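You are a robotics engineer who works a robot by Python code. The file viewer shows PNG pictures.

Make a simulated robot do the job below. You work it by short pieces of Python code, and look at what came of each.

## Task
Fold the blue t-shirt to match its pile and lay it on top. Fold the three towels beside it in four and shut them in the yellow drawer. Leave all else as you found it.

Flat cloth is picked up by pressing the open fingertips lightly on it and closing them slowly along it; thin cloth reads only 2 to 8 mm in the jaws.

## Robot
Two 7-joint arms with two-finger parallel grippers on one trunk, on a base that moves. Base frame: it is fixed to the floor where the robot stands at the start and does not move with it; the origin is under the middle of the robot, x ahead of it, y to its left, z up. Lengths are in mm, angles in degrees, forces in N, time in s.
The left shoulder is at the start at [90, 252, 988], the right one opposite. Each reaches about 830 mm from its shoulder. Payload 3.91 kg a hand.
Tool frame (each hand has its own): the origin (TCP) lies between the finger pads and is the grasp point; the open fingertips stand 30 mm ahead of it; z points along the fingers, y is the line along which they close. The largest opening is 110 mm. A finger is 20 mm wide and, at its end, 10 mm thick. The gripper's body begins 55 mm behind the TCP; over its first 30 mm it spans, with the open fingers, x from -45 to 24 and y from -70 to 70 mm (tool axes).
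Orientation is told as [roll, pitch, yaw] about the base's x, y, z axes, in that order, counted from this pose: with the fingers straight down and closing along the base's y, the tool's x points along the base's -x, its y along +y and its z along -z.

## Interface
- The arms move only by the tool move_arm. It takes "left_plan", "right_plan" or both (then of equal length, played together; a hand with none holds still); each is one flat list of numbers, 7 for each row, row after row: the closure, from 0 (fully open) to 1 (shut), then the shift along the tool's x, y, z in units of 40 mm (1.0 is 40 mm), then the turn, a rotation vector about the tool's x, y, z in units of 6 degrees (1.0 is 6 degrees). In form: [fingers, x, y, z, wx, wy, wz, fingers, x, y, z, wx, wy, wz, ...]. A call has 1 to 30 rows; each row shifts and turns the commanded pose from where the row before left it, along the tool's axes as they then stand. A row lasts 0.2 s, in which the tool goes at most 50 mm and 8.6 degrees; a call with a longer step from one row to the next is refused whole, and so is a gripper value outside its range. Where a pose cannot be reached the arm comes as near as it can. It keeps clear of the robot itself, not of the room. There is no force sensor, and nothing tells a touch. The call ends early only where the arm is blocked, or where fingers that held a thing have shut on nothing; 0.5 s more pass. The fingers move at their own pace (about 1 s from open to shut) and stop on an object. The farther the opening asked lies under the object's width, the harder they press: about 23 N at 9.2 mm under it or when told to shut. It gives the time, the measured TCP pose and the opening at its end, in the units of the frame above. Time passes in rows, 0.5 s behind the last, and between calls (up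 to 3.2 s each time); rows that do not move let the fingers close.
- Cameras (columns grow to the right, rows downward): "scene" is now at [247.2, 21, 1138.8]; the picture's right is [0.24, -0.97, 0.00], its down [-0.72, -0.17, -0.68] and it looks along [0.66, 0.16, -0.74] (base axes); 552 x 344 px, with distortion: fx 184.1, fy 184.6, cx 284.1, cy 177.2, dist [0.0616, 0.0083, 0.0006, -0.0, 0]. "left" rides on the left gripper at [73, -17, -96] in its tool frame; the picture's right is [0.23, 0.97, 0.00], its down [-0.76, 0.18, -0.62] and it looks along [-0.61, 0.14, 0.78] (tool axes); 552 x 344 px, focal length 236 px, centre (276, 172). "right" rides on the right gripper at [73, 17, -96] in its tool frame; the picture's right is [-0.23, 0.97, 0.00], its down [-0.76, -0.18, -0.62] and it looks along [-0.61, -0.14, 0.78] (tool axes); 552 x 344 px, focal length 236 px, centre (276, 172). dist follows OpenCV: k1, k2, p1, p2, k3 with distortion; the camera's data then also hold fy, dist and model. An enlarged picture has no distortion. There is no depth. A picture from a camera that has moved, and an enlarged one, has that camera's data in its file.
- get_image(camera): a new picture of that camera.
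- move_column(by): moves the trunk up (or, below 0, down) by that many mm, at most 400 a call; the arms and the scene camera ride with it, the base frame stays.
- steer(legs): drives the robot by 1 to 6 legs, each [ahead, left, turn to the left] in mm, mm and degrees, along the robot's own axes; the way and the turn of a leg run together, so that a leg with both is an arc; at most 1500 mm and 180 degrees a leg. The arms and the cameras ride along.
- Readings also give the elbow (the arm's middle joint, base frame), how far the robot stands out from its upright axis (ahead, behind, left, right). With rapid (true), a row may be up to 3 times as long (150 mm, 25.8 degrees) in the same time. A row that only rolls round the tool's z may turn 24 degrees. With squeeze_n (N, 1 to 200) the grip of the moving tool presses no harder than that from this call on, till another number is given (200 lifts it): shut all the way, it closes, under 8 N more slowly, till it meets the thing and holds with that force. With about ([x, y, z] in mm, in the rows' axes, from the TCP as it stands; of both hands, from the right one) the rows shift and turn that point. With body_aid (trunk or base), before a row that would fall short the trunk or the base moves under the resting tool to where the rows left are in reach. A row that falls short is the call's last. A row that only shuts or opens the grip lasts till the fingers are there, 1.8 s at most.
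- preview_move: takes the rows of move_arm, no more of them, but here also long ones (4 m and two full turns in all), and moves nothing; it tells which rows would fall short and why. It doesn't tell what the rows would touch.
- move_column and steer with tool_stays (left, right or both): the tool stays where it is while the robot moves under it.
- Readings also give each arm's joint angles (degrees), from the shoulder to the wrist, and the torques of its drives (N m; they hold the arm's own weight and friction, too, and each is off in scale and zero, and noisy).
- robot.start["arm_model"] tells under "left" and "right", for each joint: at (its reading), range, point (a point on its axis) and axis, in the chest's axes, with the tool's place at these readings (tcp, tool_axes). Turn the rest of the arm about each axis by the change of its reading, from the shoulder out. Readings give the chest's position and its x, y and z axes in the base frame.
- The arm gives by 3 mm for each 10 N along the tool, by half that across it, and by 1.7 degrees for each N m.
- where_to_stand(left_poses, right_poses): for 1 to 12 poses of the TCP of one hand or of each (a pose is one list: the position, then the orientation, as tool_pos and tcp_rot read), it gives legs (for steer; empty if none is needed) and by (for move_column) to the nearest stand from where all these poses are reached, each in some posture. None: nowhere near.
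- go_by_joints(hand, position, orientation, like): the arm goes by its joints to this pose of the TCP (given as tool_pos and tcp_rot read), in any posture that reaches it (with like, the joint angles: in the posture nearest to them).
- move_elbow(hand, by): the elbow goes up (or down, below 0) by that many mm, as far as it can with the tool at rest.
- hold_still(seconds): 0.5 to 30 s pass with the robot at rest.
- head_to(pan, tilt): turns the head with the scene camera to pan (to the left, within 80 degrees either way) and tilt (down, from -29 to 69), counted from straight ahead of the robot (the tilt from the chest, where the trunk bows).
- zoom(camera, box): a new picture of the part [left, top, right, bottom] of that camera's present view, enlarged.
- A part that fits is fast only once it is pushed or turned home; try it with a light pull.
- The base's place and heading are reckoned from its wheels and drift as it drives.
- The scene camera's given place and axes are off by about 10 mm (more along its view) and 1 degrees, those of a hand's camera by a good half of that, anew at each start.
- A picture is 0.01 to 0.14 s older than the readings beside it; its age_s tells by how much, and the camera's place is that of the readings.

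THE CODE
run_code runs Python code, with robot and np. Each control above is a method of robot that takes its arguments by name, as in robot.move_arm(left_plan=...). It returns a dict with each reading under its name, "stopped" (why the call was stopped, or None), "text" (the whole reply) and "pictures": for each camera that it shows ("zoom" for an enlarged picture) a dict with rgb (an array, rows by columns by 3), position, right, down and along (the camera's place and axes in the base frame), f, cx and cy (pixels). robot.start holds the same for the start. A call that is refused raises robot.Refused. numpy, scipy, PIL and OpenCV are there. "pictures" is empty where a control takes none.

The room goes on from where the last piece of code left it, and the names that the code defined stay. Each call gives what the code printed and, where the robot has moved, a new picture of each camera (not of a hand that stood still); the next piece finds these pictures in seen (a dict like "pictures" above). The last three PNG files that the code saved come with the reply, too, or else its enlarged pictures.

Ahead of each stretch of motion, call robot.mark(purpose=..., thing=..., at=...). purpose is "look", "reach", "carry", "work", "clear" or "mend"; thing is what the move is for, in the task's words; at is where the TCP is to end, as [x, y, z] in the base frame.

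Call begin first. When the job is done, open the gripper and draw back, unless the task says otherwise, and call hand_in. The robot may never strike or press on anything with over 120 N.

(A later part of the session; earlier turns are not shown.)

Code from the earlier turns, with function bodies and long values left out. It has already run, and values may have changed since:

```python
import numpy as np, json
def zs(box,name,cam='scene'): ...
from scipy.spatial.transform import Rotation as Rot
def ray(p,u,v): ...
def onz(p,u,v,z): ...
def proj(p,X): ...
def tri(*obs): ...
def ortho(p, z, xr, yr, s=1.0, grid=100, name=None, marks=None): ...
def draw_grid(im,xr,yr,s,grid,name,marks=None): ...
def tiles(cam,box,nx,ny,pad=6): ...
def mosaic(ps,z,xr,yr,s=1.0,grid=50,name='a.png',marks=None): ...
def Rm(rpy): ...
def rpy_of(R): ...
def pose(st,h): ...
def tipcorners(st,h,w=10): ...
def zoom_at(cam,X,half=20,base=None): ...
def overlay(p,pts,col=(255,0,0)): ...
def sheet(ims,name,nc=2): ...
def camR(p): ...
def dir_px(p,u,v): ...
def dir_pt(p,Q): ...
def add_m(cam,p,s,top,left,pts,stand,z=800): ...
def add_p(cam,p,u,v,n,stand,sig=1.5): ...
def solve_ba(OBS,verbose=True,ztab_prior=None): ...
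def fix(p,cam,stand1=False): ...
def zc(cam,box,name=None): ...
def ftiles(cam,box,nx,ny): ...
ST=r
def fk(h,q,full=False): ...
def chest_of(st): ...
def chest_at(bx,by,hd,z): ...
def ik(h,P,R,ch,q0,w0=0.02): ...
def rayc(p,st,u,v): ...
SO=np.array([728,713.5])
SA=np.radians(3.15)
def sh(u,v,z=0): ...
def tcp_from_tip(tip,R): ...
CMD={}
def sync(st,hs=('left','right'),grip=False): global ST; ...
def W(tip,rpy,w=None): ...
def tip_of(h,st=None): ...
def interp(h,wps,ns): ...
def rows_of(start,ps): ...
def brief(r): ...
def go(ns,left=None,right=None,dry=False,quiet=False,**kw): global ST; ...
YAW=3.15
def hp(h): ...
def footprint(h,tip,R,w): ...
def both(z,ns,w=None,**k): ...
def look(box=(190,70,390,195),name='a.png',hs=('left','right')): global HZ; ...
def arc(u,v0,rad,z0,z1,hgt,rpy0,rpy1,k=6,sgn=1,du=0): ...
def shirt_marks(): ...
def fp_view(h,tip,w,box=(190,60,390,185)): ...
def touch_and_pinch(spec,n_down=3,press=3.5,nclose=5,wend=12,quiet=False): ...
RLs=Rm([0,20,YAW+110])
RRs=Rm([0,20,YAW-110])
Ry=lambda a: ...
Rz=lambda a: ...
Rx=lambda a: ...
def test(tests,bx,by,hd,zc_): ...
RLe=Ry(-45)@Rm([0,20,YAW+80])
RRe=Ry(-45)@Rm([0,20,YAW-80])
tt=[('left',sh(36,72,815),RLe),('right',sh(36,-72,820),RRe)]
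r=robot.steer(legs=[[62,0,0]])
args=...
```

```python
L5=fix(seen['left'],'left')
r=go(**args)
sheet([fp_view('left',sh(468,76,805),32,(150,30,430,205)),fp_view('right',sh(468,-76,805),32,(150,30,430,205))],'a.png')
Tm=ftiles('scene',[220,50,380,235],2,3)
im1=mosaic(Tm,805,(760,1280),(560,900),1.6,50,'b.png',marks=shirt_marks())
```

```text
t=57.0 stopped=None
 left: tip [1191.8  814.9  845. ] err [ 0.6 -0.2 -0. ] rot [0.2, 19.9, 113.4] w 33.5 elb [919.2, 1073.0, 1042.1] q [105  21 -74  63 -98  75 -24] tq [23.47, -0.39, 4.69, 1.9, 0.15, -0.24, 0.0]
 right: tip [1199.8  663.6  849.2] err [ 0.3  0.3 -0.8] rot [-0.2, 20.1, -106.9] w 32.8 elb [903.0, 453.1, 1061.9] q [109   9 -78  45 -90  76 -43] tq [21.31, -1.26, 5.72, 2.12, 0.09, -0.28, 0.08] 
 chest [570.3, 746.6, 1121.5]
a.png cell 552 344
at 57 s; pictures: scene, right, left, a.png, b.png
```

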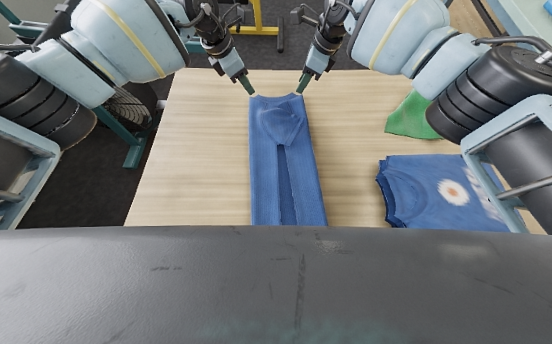

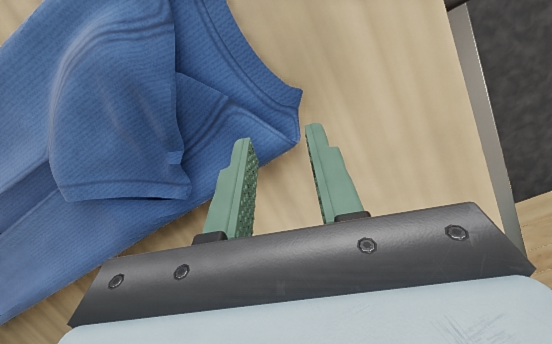

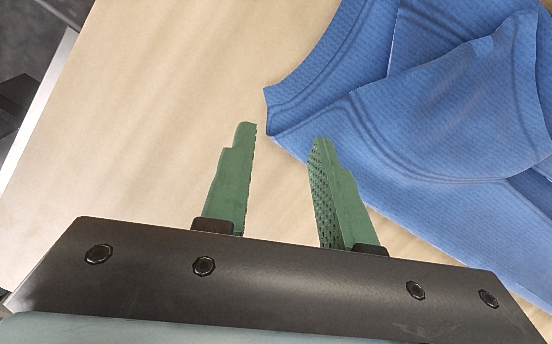

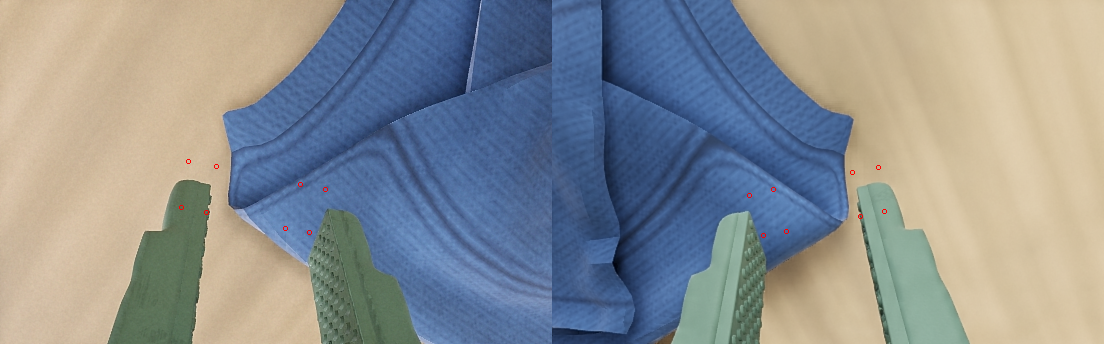

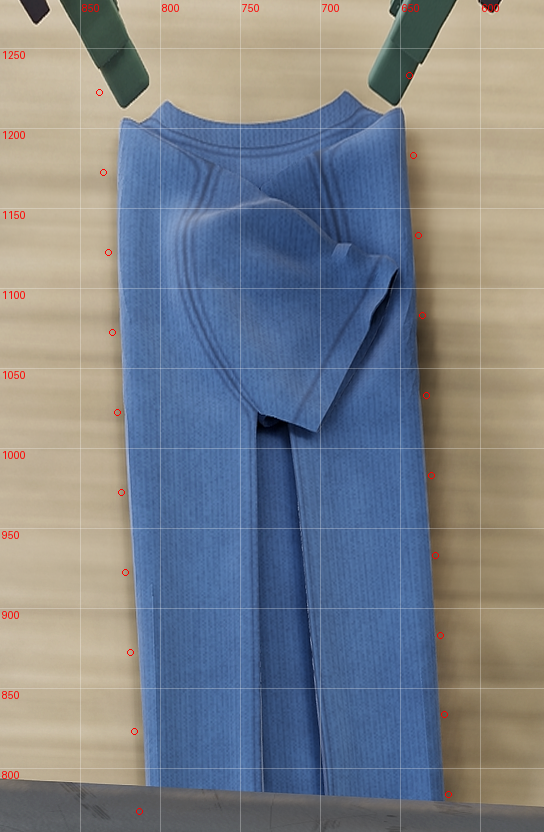

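```python
zl=zc('left',(150,30,430,205));zr_=zc('right',(150,30,430,205))
def to_sh(P): d=np.array(P[:2])-SO;return np.array([d[0]*np.cos(SA)+d[1]*np.sin(SA),-d[0]*np.sin(SA)+d[1]*np.cos(SA)])
for n,z,uv,zz in [('Lcorner',zl,(229,205),801),('Lneckbase',zl,(233,151),800),('Lpeak',zl,(223,115),800),('Rcorner',zr_,(848-552,217),807),('Rneckbase',zr_,(845-552,152),805),('Rpeak',zr_,(853-552,118),805)]:
    print(n,to_sh(onz(z,*uv,zz)))
print('hem from R', to_sh(onz(fix(P_ if False else robot.get_image(camera='scene')['pictures']['scene'],'scene'),252,224,803)))
```

```text
Lcorner [473.9   83.29]
Lneckbase [483.18  65.1 ]
Lpeak [493.    56.13]
Rcorner [475.65 -86.83]
Rneckbase [487.62 -64.45]
Rpeak [496.64 -55.28]
hem from R [68.55 88.98]
at 57 s; pictures: 192_zoom.png, 193_zoom.png
```

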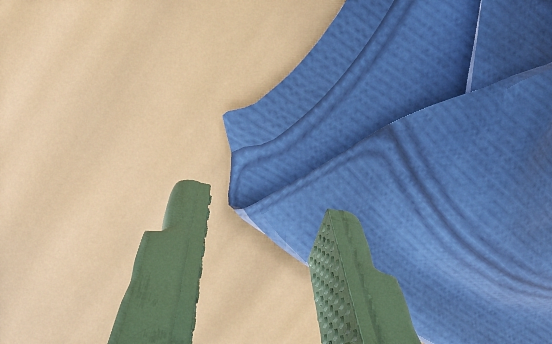

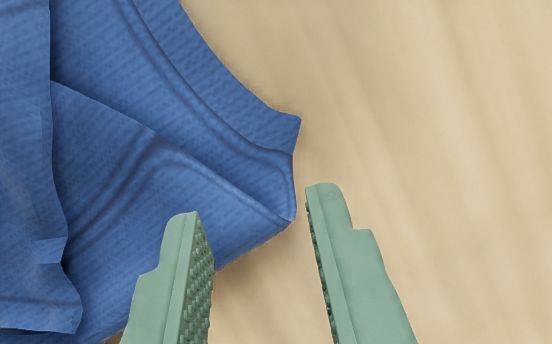

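```python
RLp=Ry(4)@RLs;RRp=Ry(4)@RRs
nL=np.array([np.cos(np.radians(YAW+20)),np.sin(np.radians(YAW+20)),0]);nR=np.array([np.cos(np.radians(YAW-20)),np.sin(np.radians(YAW-20)),0])
r=touch_and_pinch(dict(left=(sh(463,59,803),RLp,33,-nL),right=(sh(466,-60,809),RRp,33,-nR)),n_down=4)
look()
```

```text
press {'left': (np.float64(1.3), np.float64(800.8)), 'right': (np.float64(2.8), np.float64(808.3))}
press {'left': (np.float64(3.9), np.float64(800.4)), 'right': (np.float64(2.8), np.float64(808.3))}
t=60.9 stopped=None
 left: tip [1175.1  791.3  801.5] err [ 1.8 -0.7  5.1] rot [3.4, 18.8, 114.4] w 2.5 elb [917.0, 1053.0, 1021.1] q [101  17 -75  60 -98  74 -24] tq [16.71, -0.12, 2.39, 2.07, 0.15, 0.26, 0.11]
 right: tip [1182.7  683.9  808.6] err [0.5 0.4 4.3] rot [-3.9, 18.8, -107.9] w 3.5 elb [901.1, 474.0, 1042.8] q [106   6 -79  41 -90  75 -43] tq [15.28, -0.44, 3.46, 1.2, 0.04, 0.45, 0.13] 
 chest [569.3, 746.9, 1121.7]
a.png cell 552 344
at 61 s; pictures: scene, right, left, a.png
```

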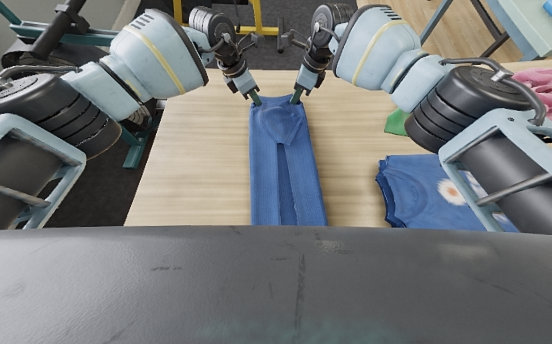

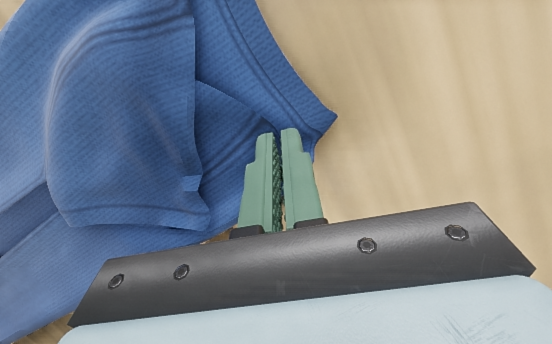

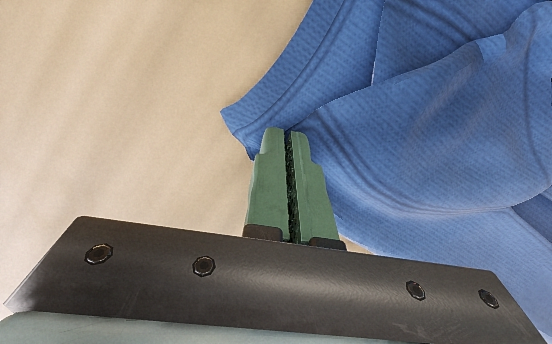

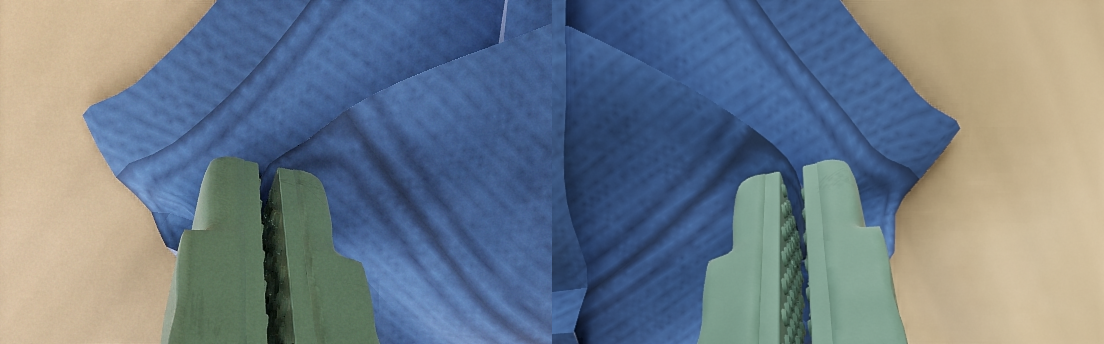

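```python
robot.mark(purpose='mend',thing='blue t-shirt: shoulders',at=list(sh(468,60,832)))
RLp=Ry(10)@RLs;RRp=Ry(10)@RRs
args=dict(ns=[3,3],left=[W(sh(456,57,808),Ry(6)@RLs,22),W(sh(468,60,818),RLp,38)],right=[W(sh(459,-58,815),Ry(6)@RRs,22),W(sh(471,-61,825),RRp,38)])
go(**args,dry=True)
r=go(**args)
def fp3(h,dz,box=(170,50,410,200)):
    z=zc(h,box);p,R=pose(ST,h);w=ST[h+'_width']
    return overlay(z,footprint(h,p+30*R[:,2]-[0,0,dz],R,w))
sheet([fp3('left',13),fp3('right',13)],'a.png')
```

```text
left max step 6.2 1.3
right max step 6.2 1.3
right hand would fall short: row 5, 6 (row 5: the arm is stretched; short by 3.0 mm and 1.0 degrees; the last pose is in reach with the trunk moved by -50.0 mm; with body_aid the robot looks for a place from which the rows are in reach)
t=62.4 stopped=None
 left: tip [1188.2  796.9  815. ] err [-3.8 -2.2 -3. ] rot [8.1, 16.4, 115.9] w 32.5 elb [925.0, 1025.0, 1036.1] q [104  12 -74  48 -94  79 -31] tq [23.35, -0.05, 3.71, 2.51, 0.18, -0.2, 0.09]
 right: tip [1193.8  680.1  820.1] err [-7.8  1.7 -4.9] rot [-8.2, 17.7, -109.3] w 32.5 elb [900.9, 547.9, 1066.9] q [110  -7 -77  12 -86  81 -58] tq [20.38, -0.39, 2.34, 1.92, 0.01, -0.24, 0.1] 
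 chest [570.1, 746.6, 1121.6]
a.png cell 552 344
at 62 s; pictures: scene, right, left, a.png
```

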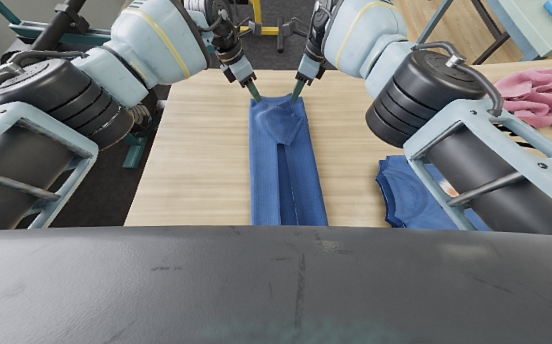

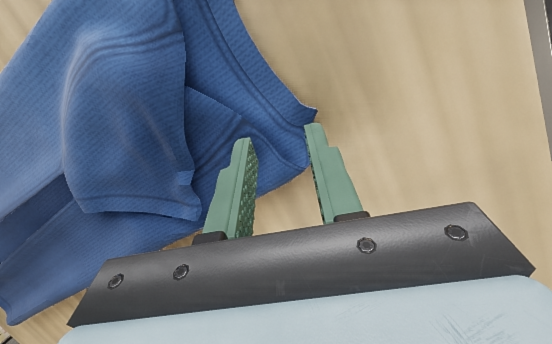

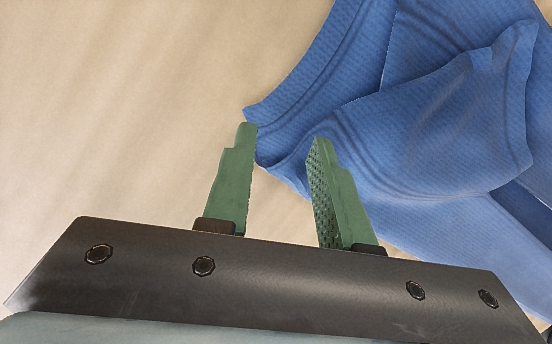

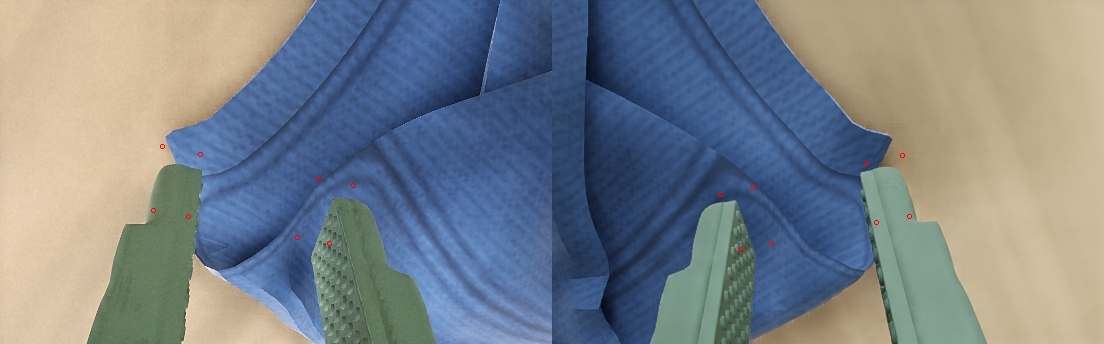

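```python
print(r['text'][-600:])
_go=go
def go(ns,left=None,right=None,dry=False,quiet=False,check=True,**kw):
    if dry: return _go(ns,left,right,dry=True)
    if check:
        P={h:interp(h,w,ns) for h,w in(('left',left),('right',right)) if w is not None}
        n=sum(ns);k=max(1,int(np.ceil(n/30)));idx=list(range(k-1,n,k))
        if idx[-1]!=n-1: idx.append(n-1)
        t=robot.preview_move(**{h+'_plan':rows_of(CMD[h],[P[h][i] for i in idx[-30:]]).ravel().tolist() for h in P})['text']
        if 'every row is in reach' not in t: raise RuntimeError('not run: '+t)
    r=_go(ns,left,right,quiet=quiet,**kw)
    if 'short' in r['text']: print('NOTE',[l for l in r['text'].split('\n') if 'short' in l])
    return r
r=robot.move_column(by=-60,tool_stays='both');sync(r,grip=True);brief(r)
```

```text
0.01, -0.24, 0.1]
right_elbow: [900.9, 547.9, 1066.9]
right hand out of reach, approached as far as the arm can: row 5 (row 5: the arm is stretched; short by 3.0 mm and 1.0 degrees)
left joints allow a turn about the tool's z of: [140.0, -200.0]
right joints allow a turn about the tool's z of: [230.0, -110.0]
trunk travel left (down, up): [-376.0, 138.0]
robot x, y, heading: [516.3, 746.8, -2.9]
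stands out: [740.0, 300.0, 380.0, 310.0]
chest position: [570.1, 746.6, 1121.6]
chest axes: [[0.8746, -0.0452, -0.4828], [0.0516, 0.9987, 0.0001], [0.4822, -0.025, 0.8757]]
head pan, tilt: [0.1, 66.1]
t=64.0 stopped=None
 left: tip [1188.2  797.7  815.9] err [0. 0. 0.] rot [8.1, 16.4, 115.9] w 32.5 elb [936.0, 1042.2, 1000.0] q [111  16 -71  56 -94  85 -25] tq [23.03, -0.78, 4.24, 1.81, 0.21, -0.23, 0.01]
 right: tip [1194.7  679.6  821. ] err [0. 0. 0.] rot [-8.1, 17.6, -109.3] w 32.5 elb [917.0, 489.1, 1024.9] q [116   3 -77  35 -86  85 -44] tq [20.65, -1.37, 5.35, 0.18, 0.21, -0.28, 0.0] 
 chest [580.3, 746.4, 1065.8]
at 64 s; pictures: scene
```

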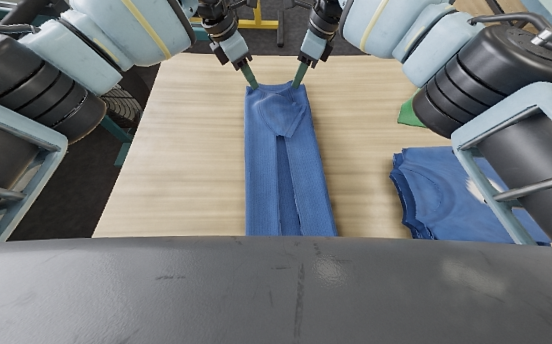

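```python
r=go([2,2],left=[W(sh(465,65,811),RLp,38),W(sh(465,65,799),RLp)],right=[W(sh(464,-66,817),RRp,38),W(sh(464,-66,805),RRp)])
look((170,50,410,200))
```

```text
t=65.0 stopped=None
 left: tip [1188.8  803.5  802. ] err [ 0.1 -0.5  3. ] rot [9.5, 16.0, 115.9] w 38.5 elb [936.2, 1037.8, 993.8] q [110  15 -71  52 -93  85 -28] tq [20.03, -0.16, 2.81, 2.2, 0.14, 0.16, 0.06]
 right: tip [1194.6  673.3  809.4] err [-0.3  0.2  4.4] rot [-9.5, 16.8, -110.2] w 37.2 elb [916.0, 502.2, 1022.9] q [116   1 -77  29 -86  86 -48] tq [16.19, -1.12, 2.35, 0.75, -0.11, -0.13, 0.1] 
 chest [578.9, 746.4, 1066.1]
a.png cell 552 344
at 65 s; pictures: scene, right, left, a.png
```

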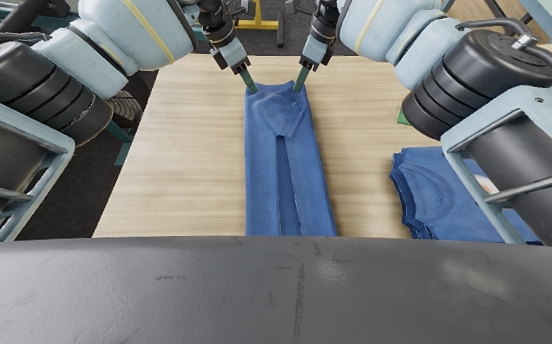

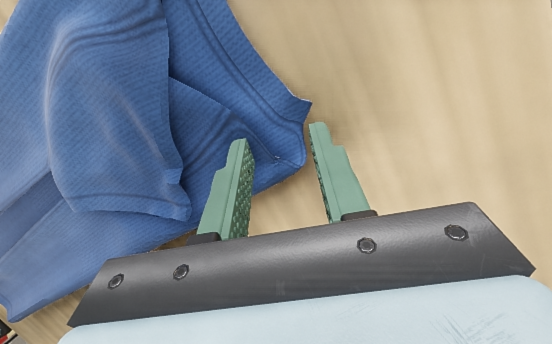

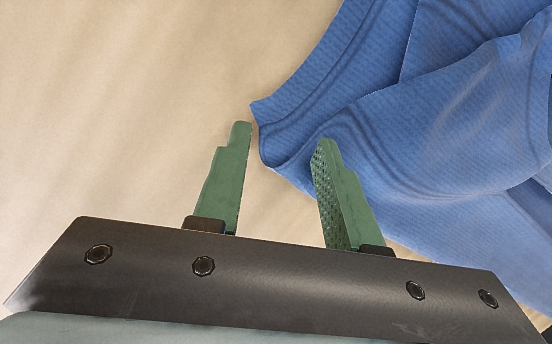

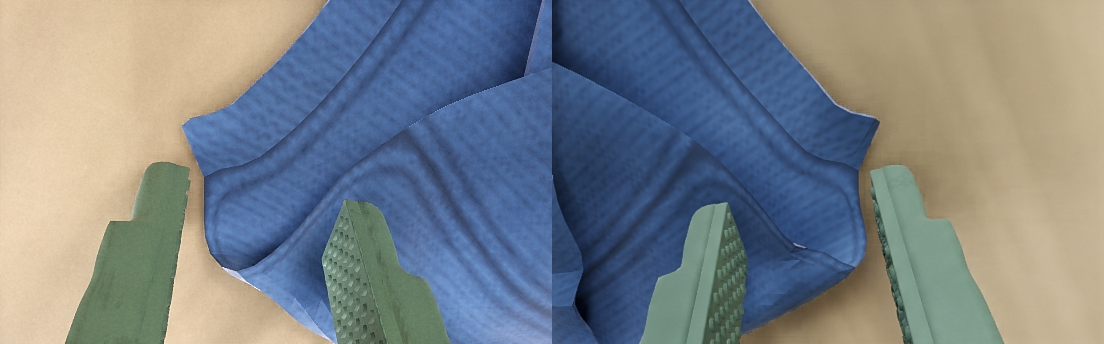

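```python
tL=tip_of('left');tR=tip_of('right');ez=np.array([0,0,1.])
r=go([6,1,1],left=[W(tL-11*nL-3*ez,RLp,12),W(tL-15*nL-3.5*ez,RLp,0),None],right=[W(tR-11*nR-2*ez,RRp,12),W(tR-15*nR-2.5*ez,RRp,0),None])
look((170,50,410,200))
```

```text
t=67.2 stopped=None
 left: tip [1176.2  797.9  800.6] err [ 1.3 -0.1  5.1] rot [9.4, 16.2, 116.0] w 5.0 elb [932.9, 1048.9, 988.9] q [109  17 -71  58 -94  84 -24] tq [16.26, -0.27, 2.15, 2.01, 0.15, 0.33, 0.1]
 right: tip [1181.5  677.8  807.7] err [0.9 0.4 5.2] rot [-9.3, 16.9, -110.1] w 5.5 elb [915.1, 474.1, 1014.1] q [114   5 -77  40 -86  85 -41] tq [13.54, -1.98, 2.46, 0.96, 0.1, 0.44, 0.03] 
 chest [579.1, 746.3, 1066.0]
a.png cell 552 344
at 67 s; pictures: scene, right, left, a.png
```

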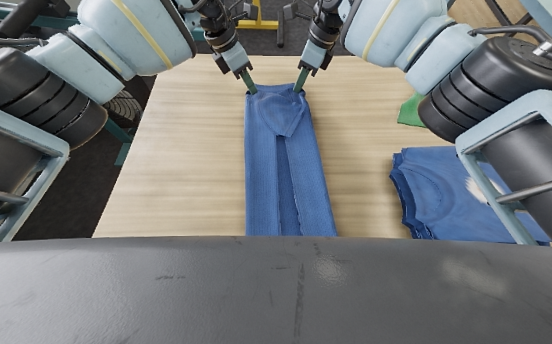

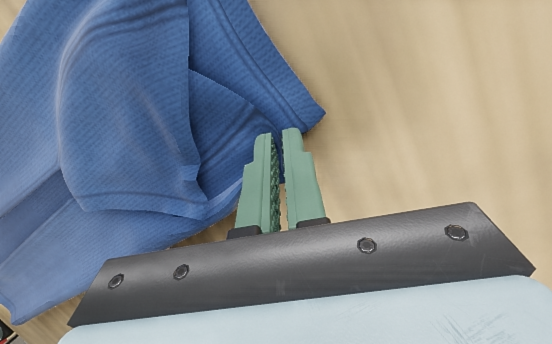

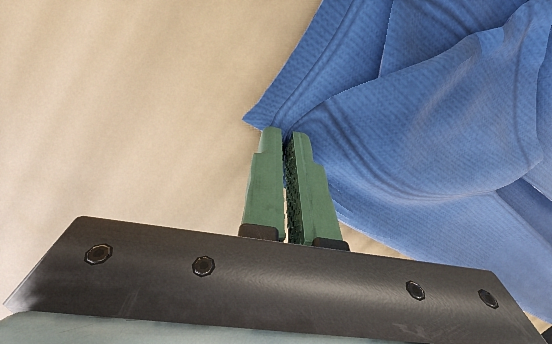

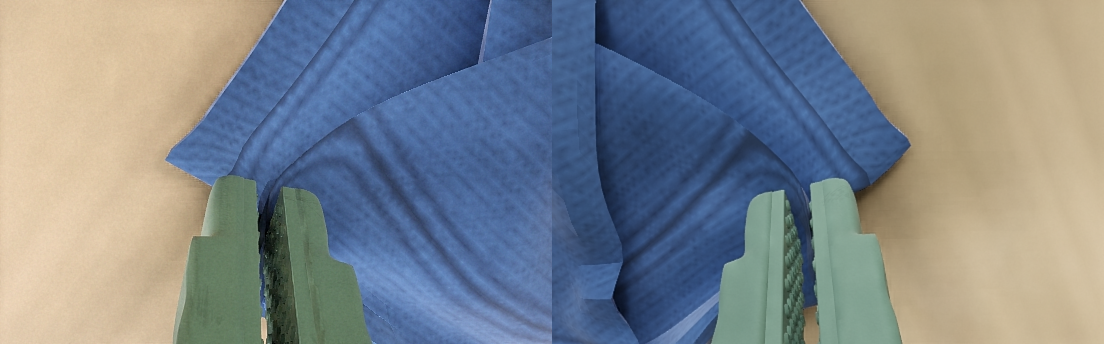

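```python
qL=np.array(ST['left_joint angles']);qR=np.array(ST['right_joint angles'])
for a,lean,yw,bx in [(-50,20,95,280),(-60,20,95,250),(-60,15,90,250)]:
    RLe=Ry(a)@Rm([0,lean,YAW+yw]);RRe=Ry(a)@Rm([0,lean,YAW-yw])
    test([('left',sh(25,62,815),RLe),('right',sh(25,-62,820),RRe)],bx,735,-2.9,1066)
robot.mark(purpose='work',thing='blue t-shirt: fold in half',at=list(sh(30,62,845)))
RL1=Ry(-25)@Rm([0,20,YAW+100]);RR1=Ry(-25)@Rm([0,20,YAW-100])
r=go([3,3,3],left=[W(sh(445,61,830),Ry(4)@RLs),W(sh(400,62,868),Ry(-10)@Rm([0,20,YAW+105])),W(sh(335,63,882),RL1)],
  right=[W(sh(447,-62,836),Ry(4)@RRs),W(sh(402,-63,874),Ry(-10)@Rm([0,20,YAW-105])),W(sh(337,-64,888),RR1)])
```

```text
-- 280 735 -2.9 1066
left [750. 777. 815.] err 3.4 3.0 q [ 141.   21. -134.  140. -162.   74.   57.] elb [ 683. 1063. 1141.] wrist in chest [268. 132.  19.]
right [756. 653. 820.] err 0.9 0.8 q [ 101.   41.  -91.  137. -162.   73.    3.] elb [586. 269. 958.] wrist in chest [ 284. -141.   42.]
-- 250 735 -2.9 1066
left [750. 777. 815.] err 8.8 7.3 q [ 149.    2. -145.  135. -162.   79.   75.] elb [ 648.  964. 1186.] wrist in chest [293. 132.  -1.]
right [756. 653. 820.] err 8.4 8.1 q [  67.   36.  -54.  132. -162.   70.  -33.] elb [482. 294. 833.] wrist in chest [ 308. -141.   22.]
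-- 250 735 -2.9 1066
left [750. 777. 815.] err 3.0 2.5 q [ 149.    3. -145.  135. -162.   79.   69.] elb [ 649.  967. 1183.] wrist in chest [288. 114.   7.]
right [756. 653. 820.] err 4.9 4.8 q [ 150.    9. -142.  132. -162.   70.   54.] elb [ 618.  433. 1188.] wrist in chest [ 301. -122.   27.]
t=69.5 stopped=None
 left: tip [1058.7  795.   880.9] err [-0.3  0.1 -1.1] rot [-26.8, 24.0, 93.1] w 4.2 elb [894.0, 1165.8, 1001.0] q [ 110   38  -74  121 -121   78    3] tq [17.64, 0.06, 5.45, 0.14, -0.23, -0.19, 0.03]
 right: tip [1067.2  668.8  887.1] err [-0.8  0.6 -0.9] rot [26.6, 20.8, -87.7] w 2.5 elb [861.7, 308.8, 1029.9] q [ 117   36  -80  114 -112   71  -11] tq [14.86, -0.09, 8.37, 0.63, -0.54, -0.52, 0.19] 
 chest [580.4, 746.4, 1064.7]
at 70 s; pictures: scene, right, left
```

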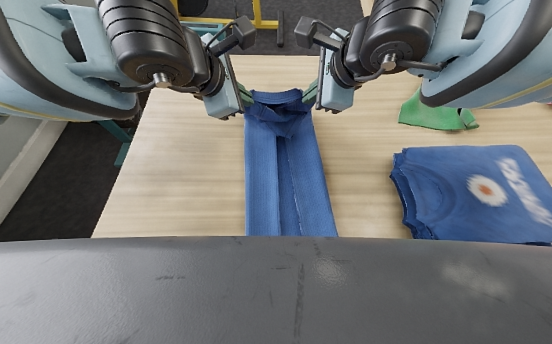

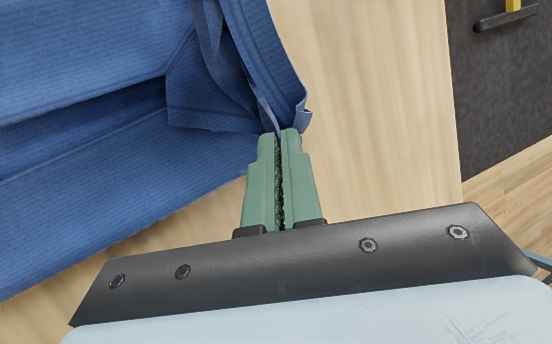

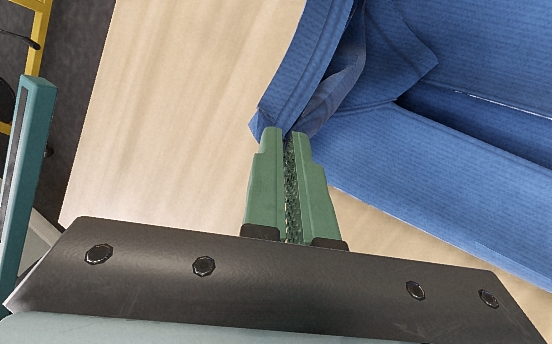

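```python
a=zc('scene',[225,70,335,150]);b=zc('left',[200,30,400,170]);c=zc('right',[170,30,370,170])
sheet([a['rgb'],b['rgb'],c['rgb']],'a.png')
print(robot.hold_still.__doc__)
```

```text
a.png cell 552 347
None
at 70 s; pictures: a.png
```

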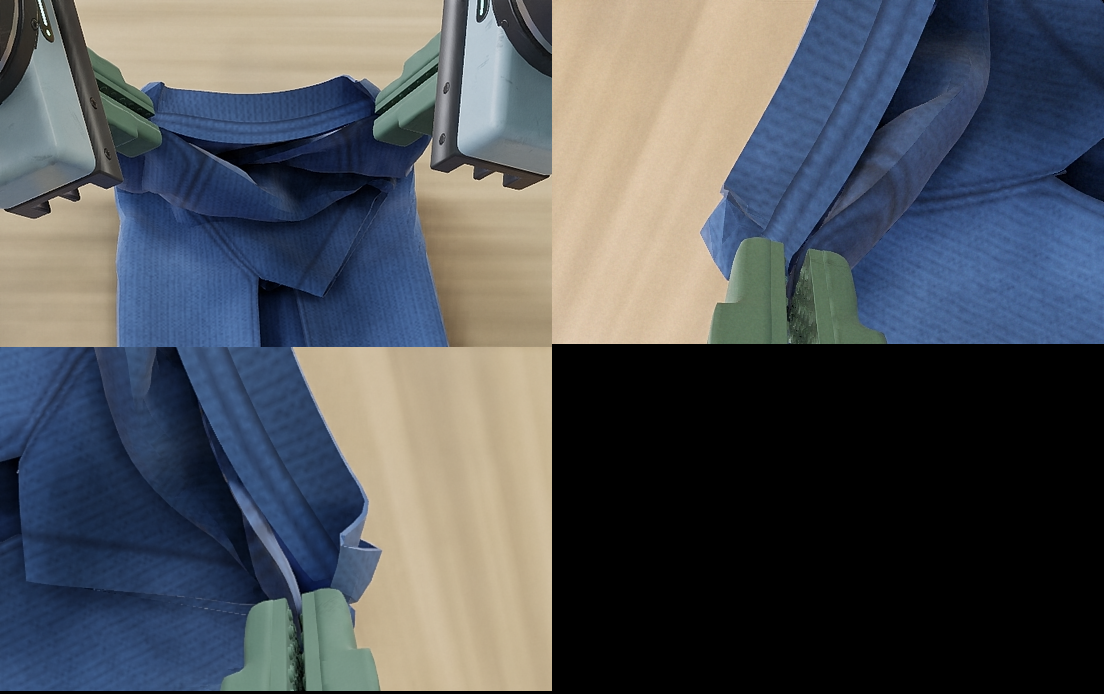

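```python
a=np.radians(YAW+2.9)
r=robot.steer(legs=[[-235*np.cos(a),-235*np.sin(a),0]]);sync(r);brief(r);print(r['robot x, y, heading'],to_sh(tip_of('left')),to_sh(tip_of('right')))
Tm=ftiles('scene',[200,60,380,235],2,3)
im1=mosaic(Tm,805,(660,1100),(540,900),2,50,'b.png',marks=shirt_marks())
```

```text
t=72.3 stopped=None
 left: tip [824.6 782.  881.4] err [0. 0. 0.] rot [-26.6, 23.9, 93.1] w 4.2 elb [660.1, 1153.0, 1001.0] q [ 110   38  -74  121 -120   78    3] tq [17.19, -0.03, 5.46, 0.73, -0.28, -0.27, 0.08]
 right: tip [832.7 656.1 887.5] err [0. 0. 0.] rot [26.6, 21.0, -87.6] w 2.5 elb [628.0, 296.0, 1029.1] q [ 117   36  -80  114 -112   71  -11] tq [15.9, 0.05, 8.21, 0.03, -0.57, -0.42, 0.12] 
 chest [345.8, 733.5, 1064.9]
[284.7, 736.6, -2.9] [100.22  63.06] [101.4 -63.1]
at 72 s; pictures: scene, right, left, b.png
```

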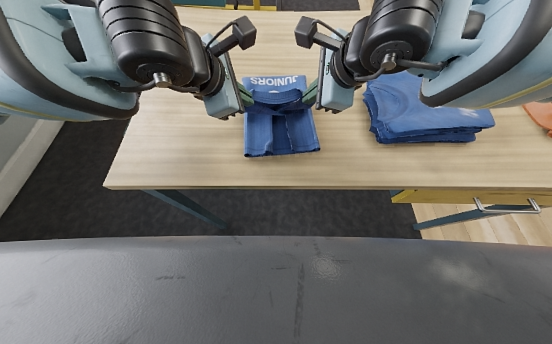

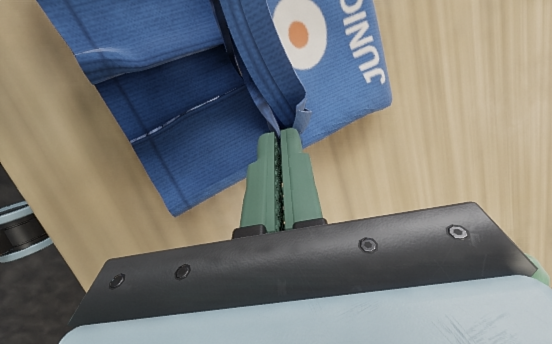

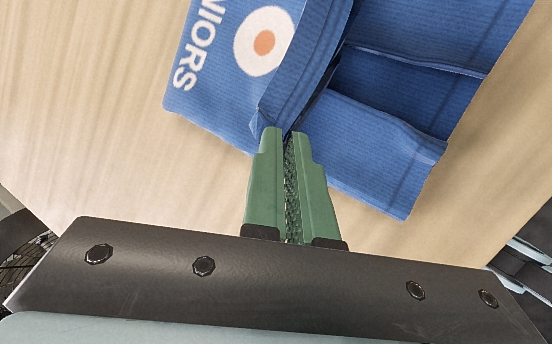

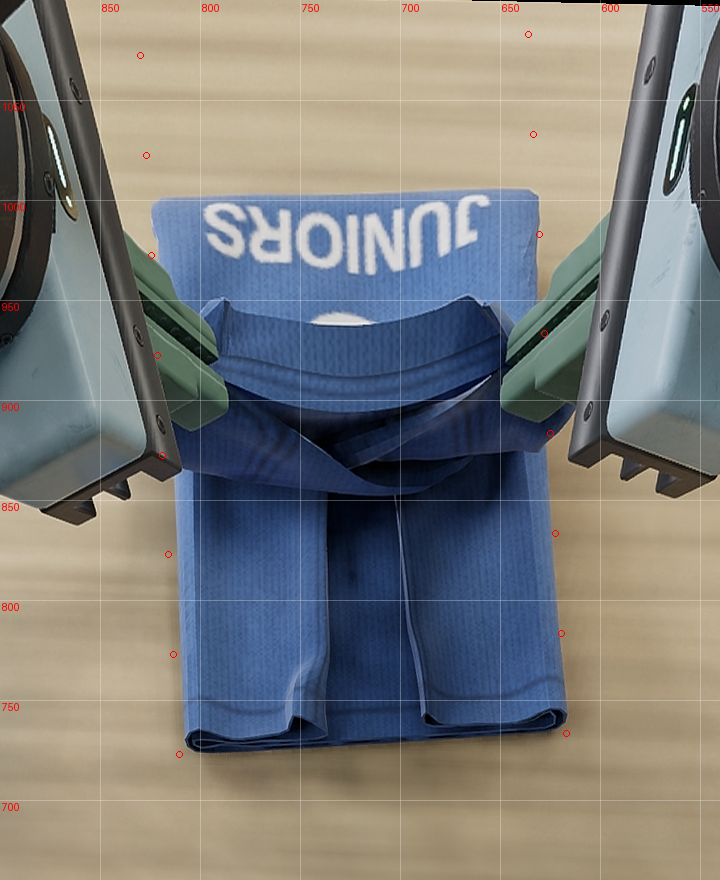

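```python
BODY=np.array([[x,y,z] for x in(-45,24) for y in(-70,70) for z in(-55,-85,-110)])
def lowest(w,h=None):
    p,R,c=w;op=110*(1-(c if c is not None else 1))
    F=np.array([[x,s*(op/2+d),30] for x in(-10,10) for s in(-1,1) for d in(0,10)])
    B=p+BODY@R.T;Fp=p+F@R.T
    return 'body',B[B[:,2].argmin()].round(),'finger',Fp[Fp[:,2].argmin()].round()
RLe=Ry(-44)@Rm([0,20,YAW+95]);RRe=Ry(-44)@Rm([0,20,YAW-95])
wl=W(sh(33,62,820),RLe,0);wr=W(sh(33,-62,826),RRe,0)
print(lowest(wl),lowest(wr))
args=dict(ns=[4,4],left=[W(sh(58,62,858),Ry(-38)@Rm([0,20,YAW+97])),wl],right=[W(sh(58,-62,864),Ry(-38)@Rm([0,20,YAW-97])),wr])
P=go(**args,dry=True)
```

```text
('body', array([656., 838., 811.]), 'finger', array([752., 785., 810.])) ('body', array([668., 584., 822.]), 'finger', array([759., 644., 816.]))
left max step 14.5 3.4
right max step 15.0 3.4
every row is in reach
at 72 s; pictures: scene
```

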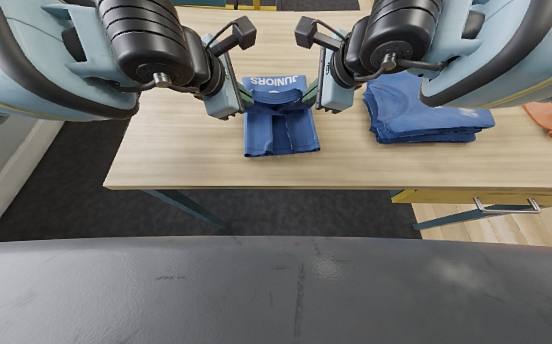

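```python
r=go(**args)
Tm=ftiles('scene',[210,70,360,200],2,2)
im1=mosaic(Tm,812,(660,1050),(560,880),2,50,'b.png',marks=shirt_marks())
look((150,20,430,195))
```

```text
t=75.0 stopped=None
 left: tip [758.4 777.1 821. ] err [ 0.9 -0.2  1. ] rot [-47.0, 19.9, 81.2] w 4.2 elb [637.9, 1158.0, 943.0] q [  99   39  -87  139 -160   82   12] tq [14.15, 0.23, 4.4, 2.46, -0.4, -0.15, 0.05]
 right: tip [764.2 653.7 826.2] err [-0.2  0.3  0.2] rot [46.0, 15.7, -77.1] w 2.5 elb [597.2, 270.1, 975.0] q [ 106   41  -90  136 -152   72    2] tq [12.78, -0.15, 6.76, 1.71, -0.72, -0.36, 0.1] 
 chest [345.9, 733.4, 1064.8]
a.png cell 552 344
at 79 s; pictures: scene, right, left, b.png, a.png
```

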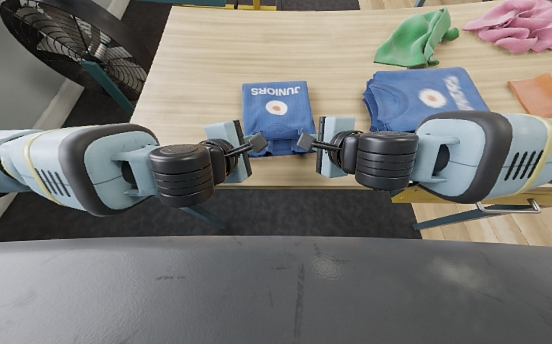

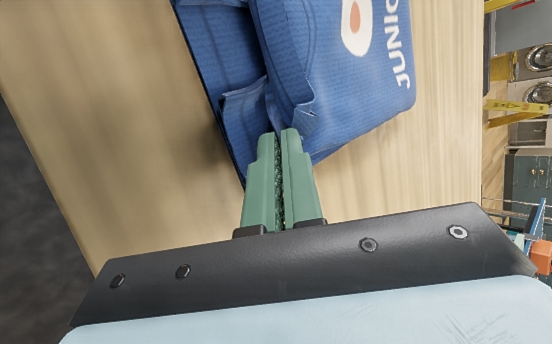

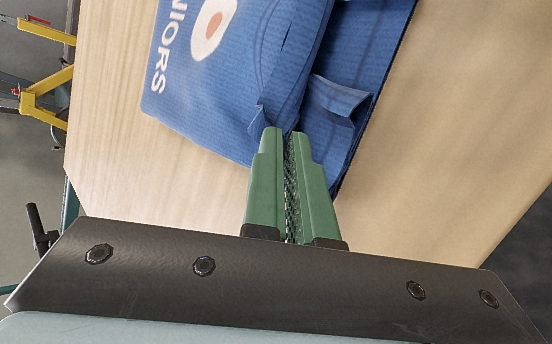

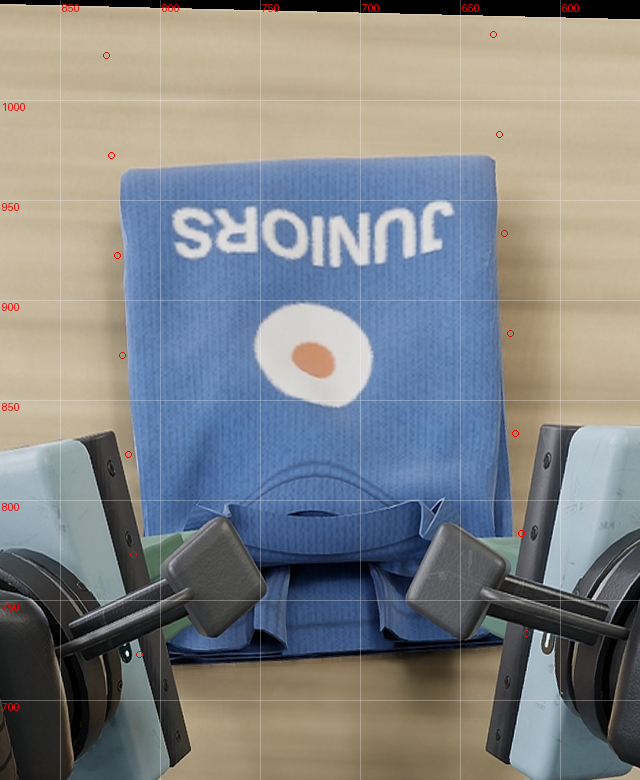

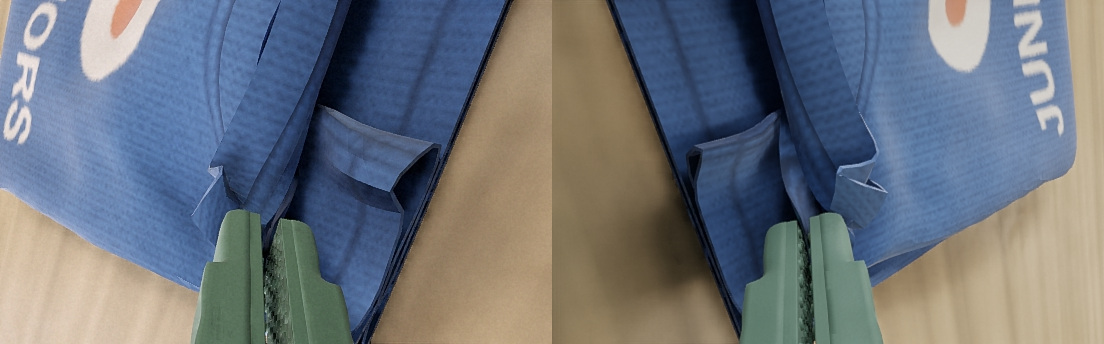

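```python
robot.mark(purpose='clear',thing='blue t-shirt',at=list(sh(0,62,850)))
upL=-RLe[:,1];upR=RRe[:,1];print(upL,upR)
RL2=Ry(-34)@Rm([0,20,YAW+95]);RR2=Ry(-34)@Rm([0,20,YAW-95])
r=go([4],left=[W(tip_of('left')+upL*12,RL2,34)],right=[W(tip_of('right')+upR*12,RR2,34)])
look((150,20,430,195))
a=zc('scene',[230,105,330,170],'b.png')
```

```text
[0.71 0.14 0.69] [ 0.72 -0.03  0.69]
t=81.7 stopped=None
 left: tip [767.  778.6 828.2] err [ 0.9 -0.4 -0.1] rot [-36.4, 21.1, 84.9] w 33.5 elb [646.0, 1160.9, 966.1] q [ 104   40  -83  135 -142   79   10] tq [14.37, 1.0, 4.75, 1.83, -0.37, -0.25, 0.03]
 right: tip [772.7 653.2 834.3] err [-0.3  0.2 -0. ] rot [36.0, 17.2, -80.0] w 33.5 elb [606.0, 274.1, 996.9] q [ 110   40  -87  130 -133   70   -3] tq [13.06, -0.19, 7.92, 1.07, -0.55, -0.37, 0.08] 
 chest [346.0, 733.4, 1064.2]
a.png cell 552 344
at 84 s; pictures: scene, right, left, a.png, b.png
```

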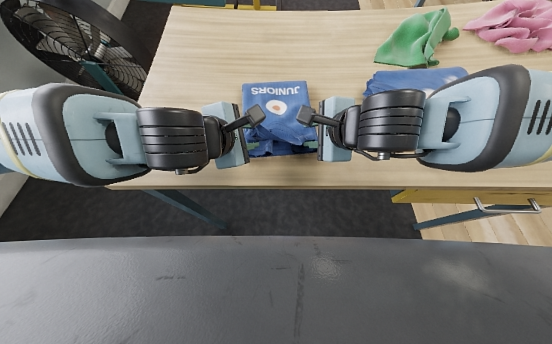

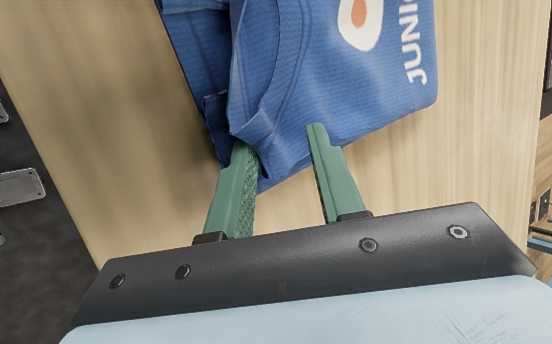

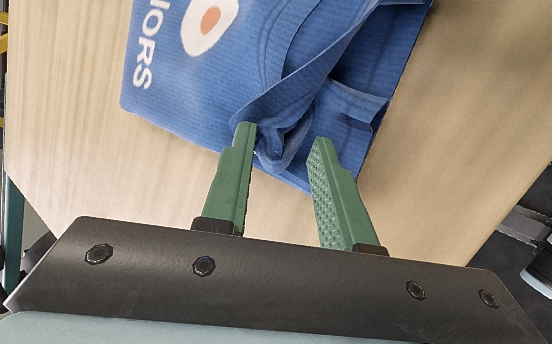

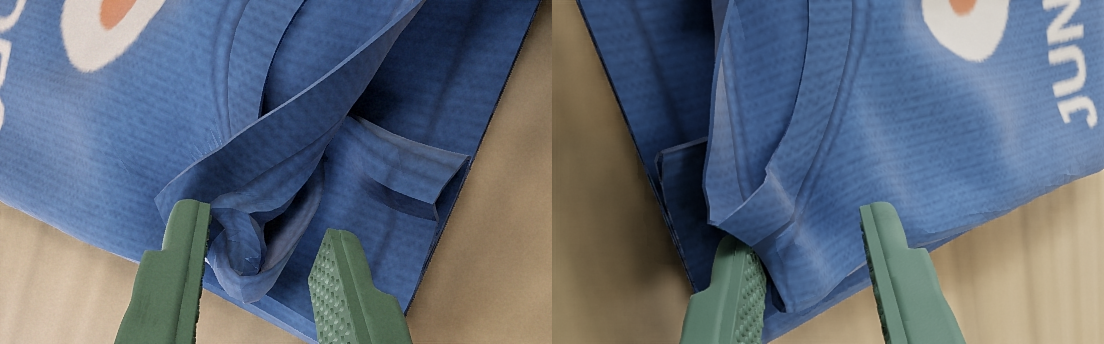

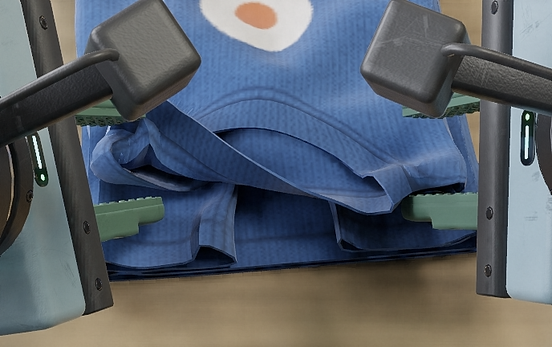

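```python
zl=HZ['left'];zr_=HZ['right']
print('tri collar mid',tri((zl,262,118),(a,228,130)))
for z in (808,816,824): print(z,to_sh(onz(zl,157,195,z)),to_sh(onz(zl,247,302,z)),to_sh(onz(zl,325,170,z)),'R',to_sh(onz(zr_,708-552,222,z+5)),to_sh(onz(zr_,788-552,312,z+5)))
print(tri((zr_,708-552,222),(a,393,212)),tri((zr_,788-552,312),(a,465,185)),tri((zl,247,302),(a,95,165)))
print(to_sh(tip_of('left')),to_sh(tip_of('right')))
b=zc('left',[200,80,330,170],'a.png')
```

```text
tri collar mid (array([782. , 742.1, 830.5]), [4.3, 4.3])
808 [100.5   65.14] [50.13 88.92] [38.56 37.44] R [ 17.9  -46.67] [ 34.45 -87.25]
816 [94.25 63.78] [46.62 86.27] [35.69 37.59] R [ 15.56 -45.8 ] [ 31.22 -84.2 ]
824 [87.99 62.43] [43.12 83.62] [32.81 37.75] R [ 13.22 -44.92] [ 27.99 -81.15]
(array([747.3, 666.2, 815.9]), [2.0, 2.0]) (array([771.8, 624.9, 800.9]), [0.9, 0.9]) (array([762. , 796.1, 836. ]), [1.0, 1.0])
[41.63 63.23] [ 41.59 -62.86]
at 88 s; pictures: a.png
```

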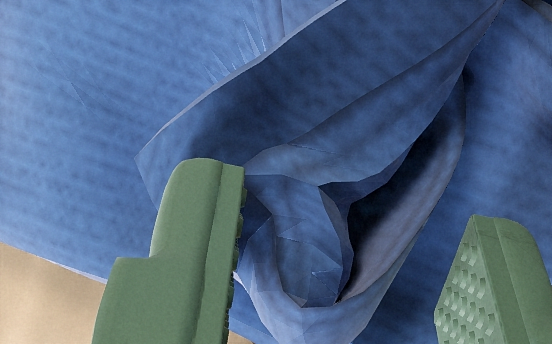

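```python
robot.mark(purpose='mend',thing='blue t-shirt: collar',at=list(sh(66,63,850)))
RLb=Ry(10)@Rm([0,8,YAW+92])
args=dict(ns=[2,5,3],left=[W(sh(38,63,842),Ry(-30)@Rm([0,19,YAW+95]),36),W(sh(66,63,848),Ry(2)@Rm([0,10,YAW+93]),80),W(sh(67,63,820),RLb,80)],
 right=[W(sh(26,-66,838),RR2,36),W(sh(45,-100,890),Ry(-12)@Rm([0,20,YAW-95]),40),W(sh(90,-110,905),Ry(0)@Rm([0,20,YAW-95]),44)])
r=go(**args)
look((130,40,450,240),hs=('left',))
```

```text
t=92.2 stopped=None
 left: tip [792.4 779.6 820.2] err [ 1.  -0.5  0.2] rot [10.0, 6.9, 96.6] w 79.5 elb [690.1, 1083.9, 996.9] q [111  25 -77  93 -89  94 -14] tq [19.92, -0.18, 5.3, 1.24, 0.2, -0.07, 0.04]
 right: tip [824.6 608.5 903.3] err [ 0.6 -0.2 -1.7] rot [-0.1, 20.2, -91.7] w 42.5 elb [630.0, 299.0, 1050.0] q [121  35 -78  94 -80  84 -32] tq [16.77, -0.77, 8.32, 0.09, 0.1, -0.4, 0.0] 
 chest [345.9, 733.3, 1064.7]
a.png cell 552 344
at 92 s; pictures: scene, right, left, a.png
```

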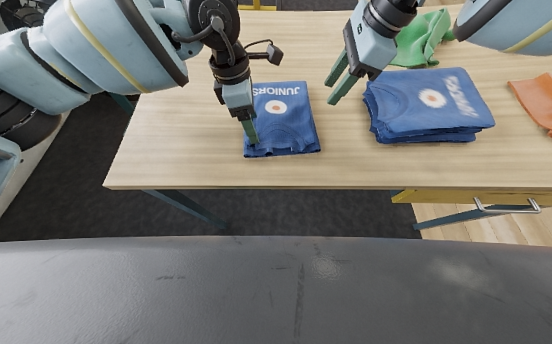

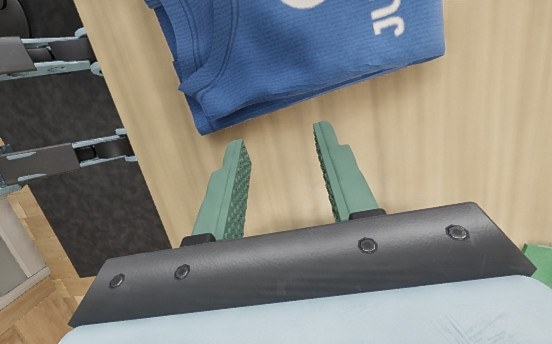

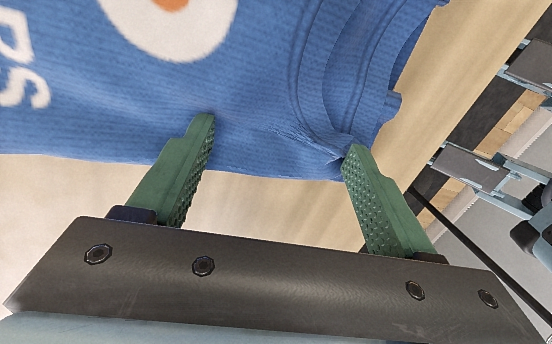

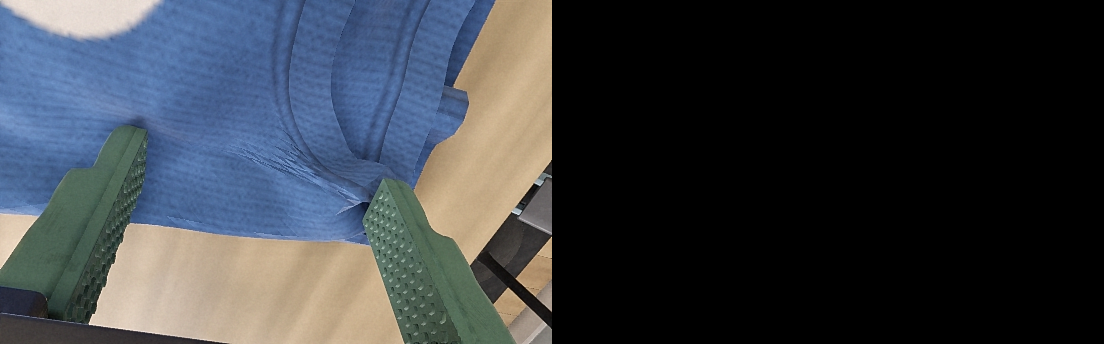

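```python
robot.mark(purpose='reach',thing='folded blue t-shirt',at=list(sh(225,60,850)))
RLp=Ry(12)@Rm([0,14,YAW+90]);RRp=Ry(12)@Rm([0,14,YAW-90])
r=go([2,3],left=[W(sh(68,63,850),RLb,74),W(sh(105,80,885),RLp,50)],right=[W(sh(95,-100,903),Ry(5)@Rm([0,17,YAW-93]),46),W(sh(105,-70,890),RRp,50)],quiet=True)
r=robot.steer(legs=[[125,0,0]]);sync(r);brief(r);print(r['robot x, y, heading'],to_sh(tip_of('left')),to_sh(tip_of('right')))
Tm=ftiles('scene',[210,90,370,240],2,2)
im1=mosaic(Tm,812,(690,1020),(590,860),2.4,50,'b.png',marks=shirt_marks())
```

```text
t=95.6 stopped=None
 left: tip [956.2 794.3 884.8] err [0. 0. 0.] rot [12.4, 13.0, 96.3] w 50.5 elb [816.0, 1086.1, 1021.9] q [115  27 -71  85 -82  98 -23] tq [20.63, 0.01, 5.14, 0.72, 0.28, -0.07, 0.0]
 right: tip [964.9 644.5 888.3] err [0. 0. 0.] rot [-12.4, 14.3, -89.8] w 48.5 elb [796.3, 375.1, 1053.1] q [122  20 -80  74 -75  95 -39] tq [18.92, 0.13, 7.93, -0.37, 0.17, -0.06, 0.06] 
 chest [473.4, 726.8, 1064.6]
[413.4, 730.9, -3.1] [232.32  68.18] [232.78 -81.9 ]
at 96 s; pictures: scene, right, left, b.png
```

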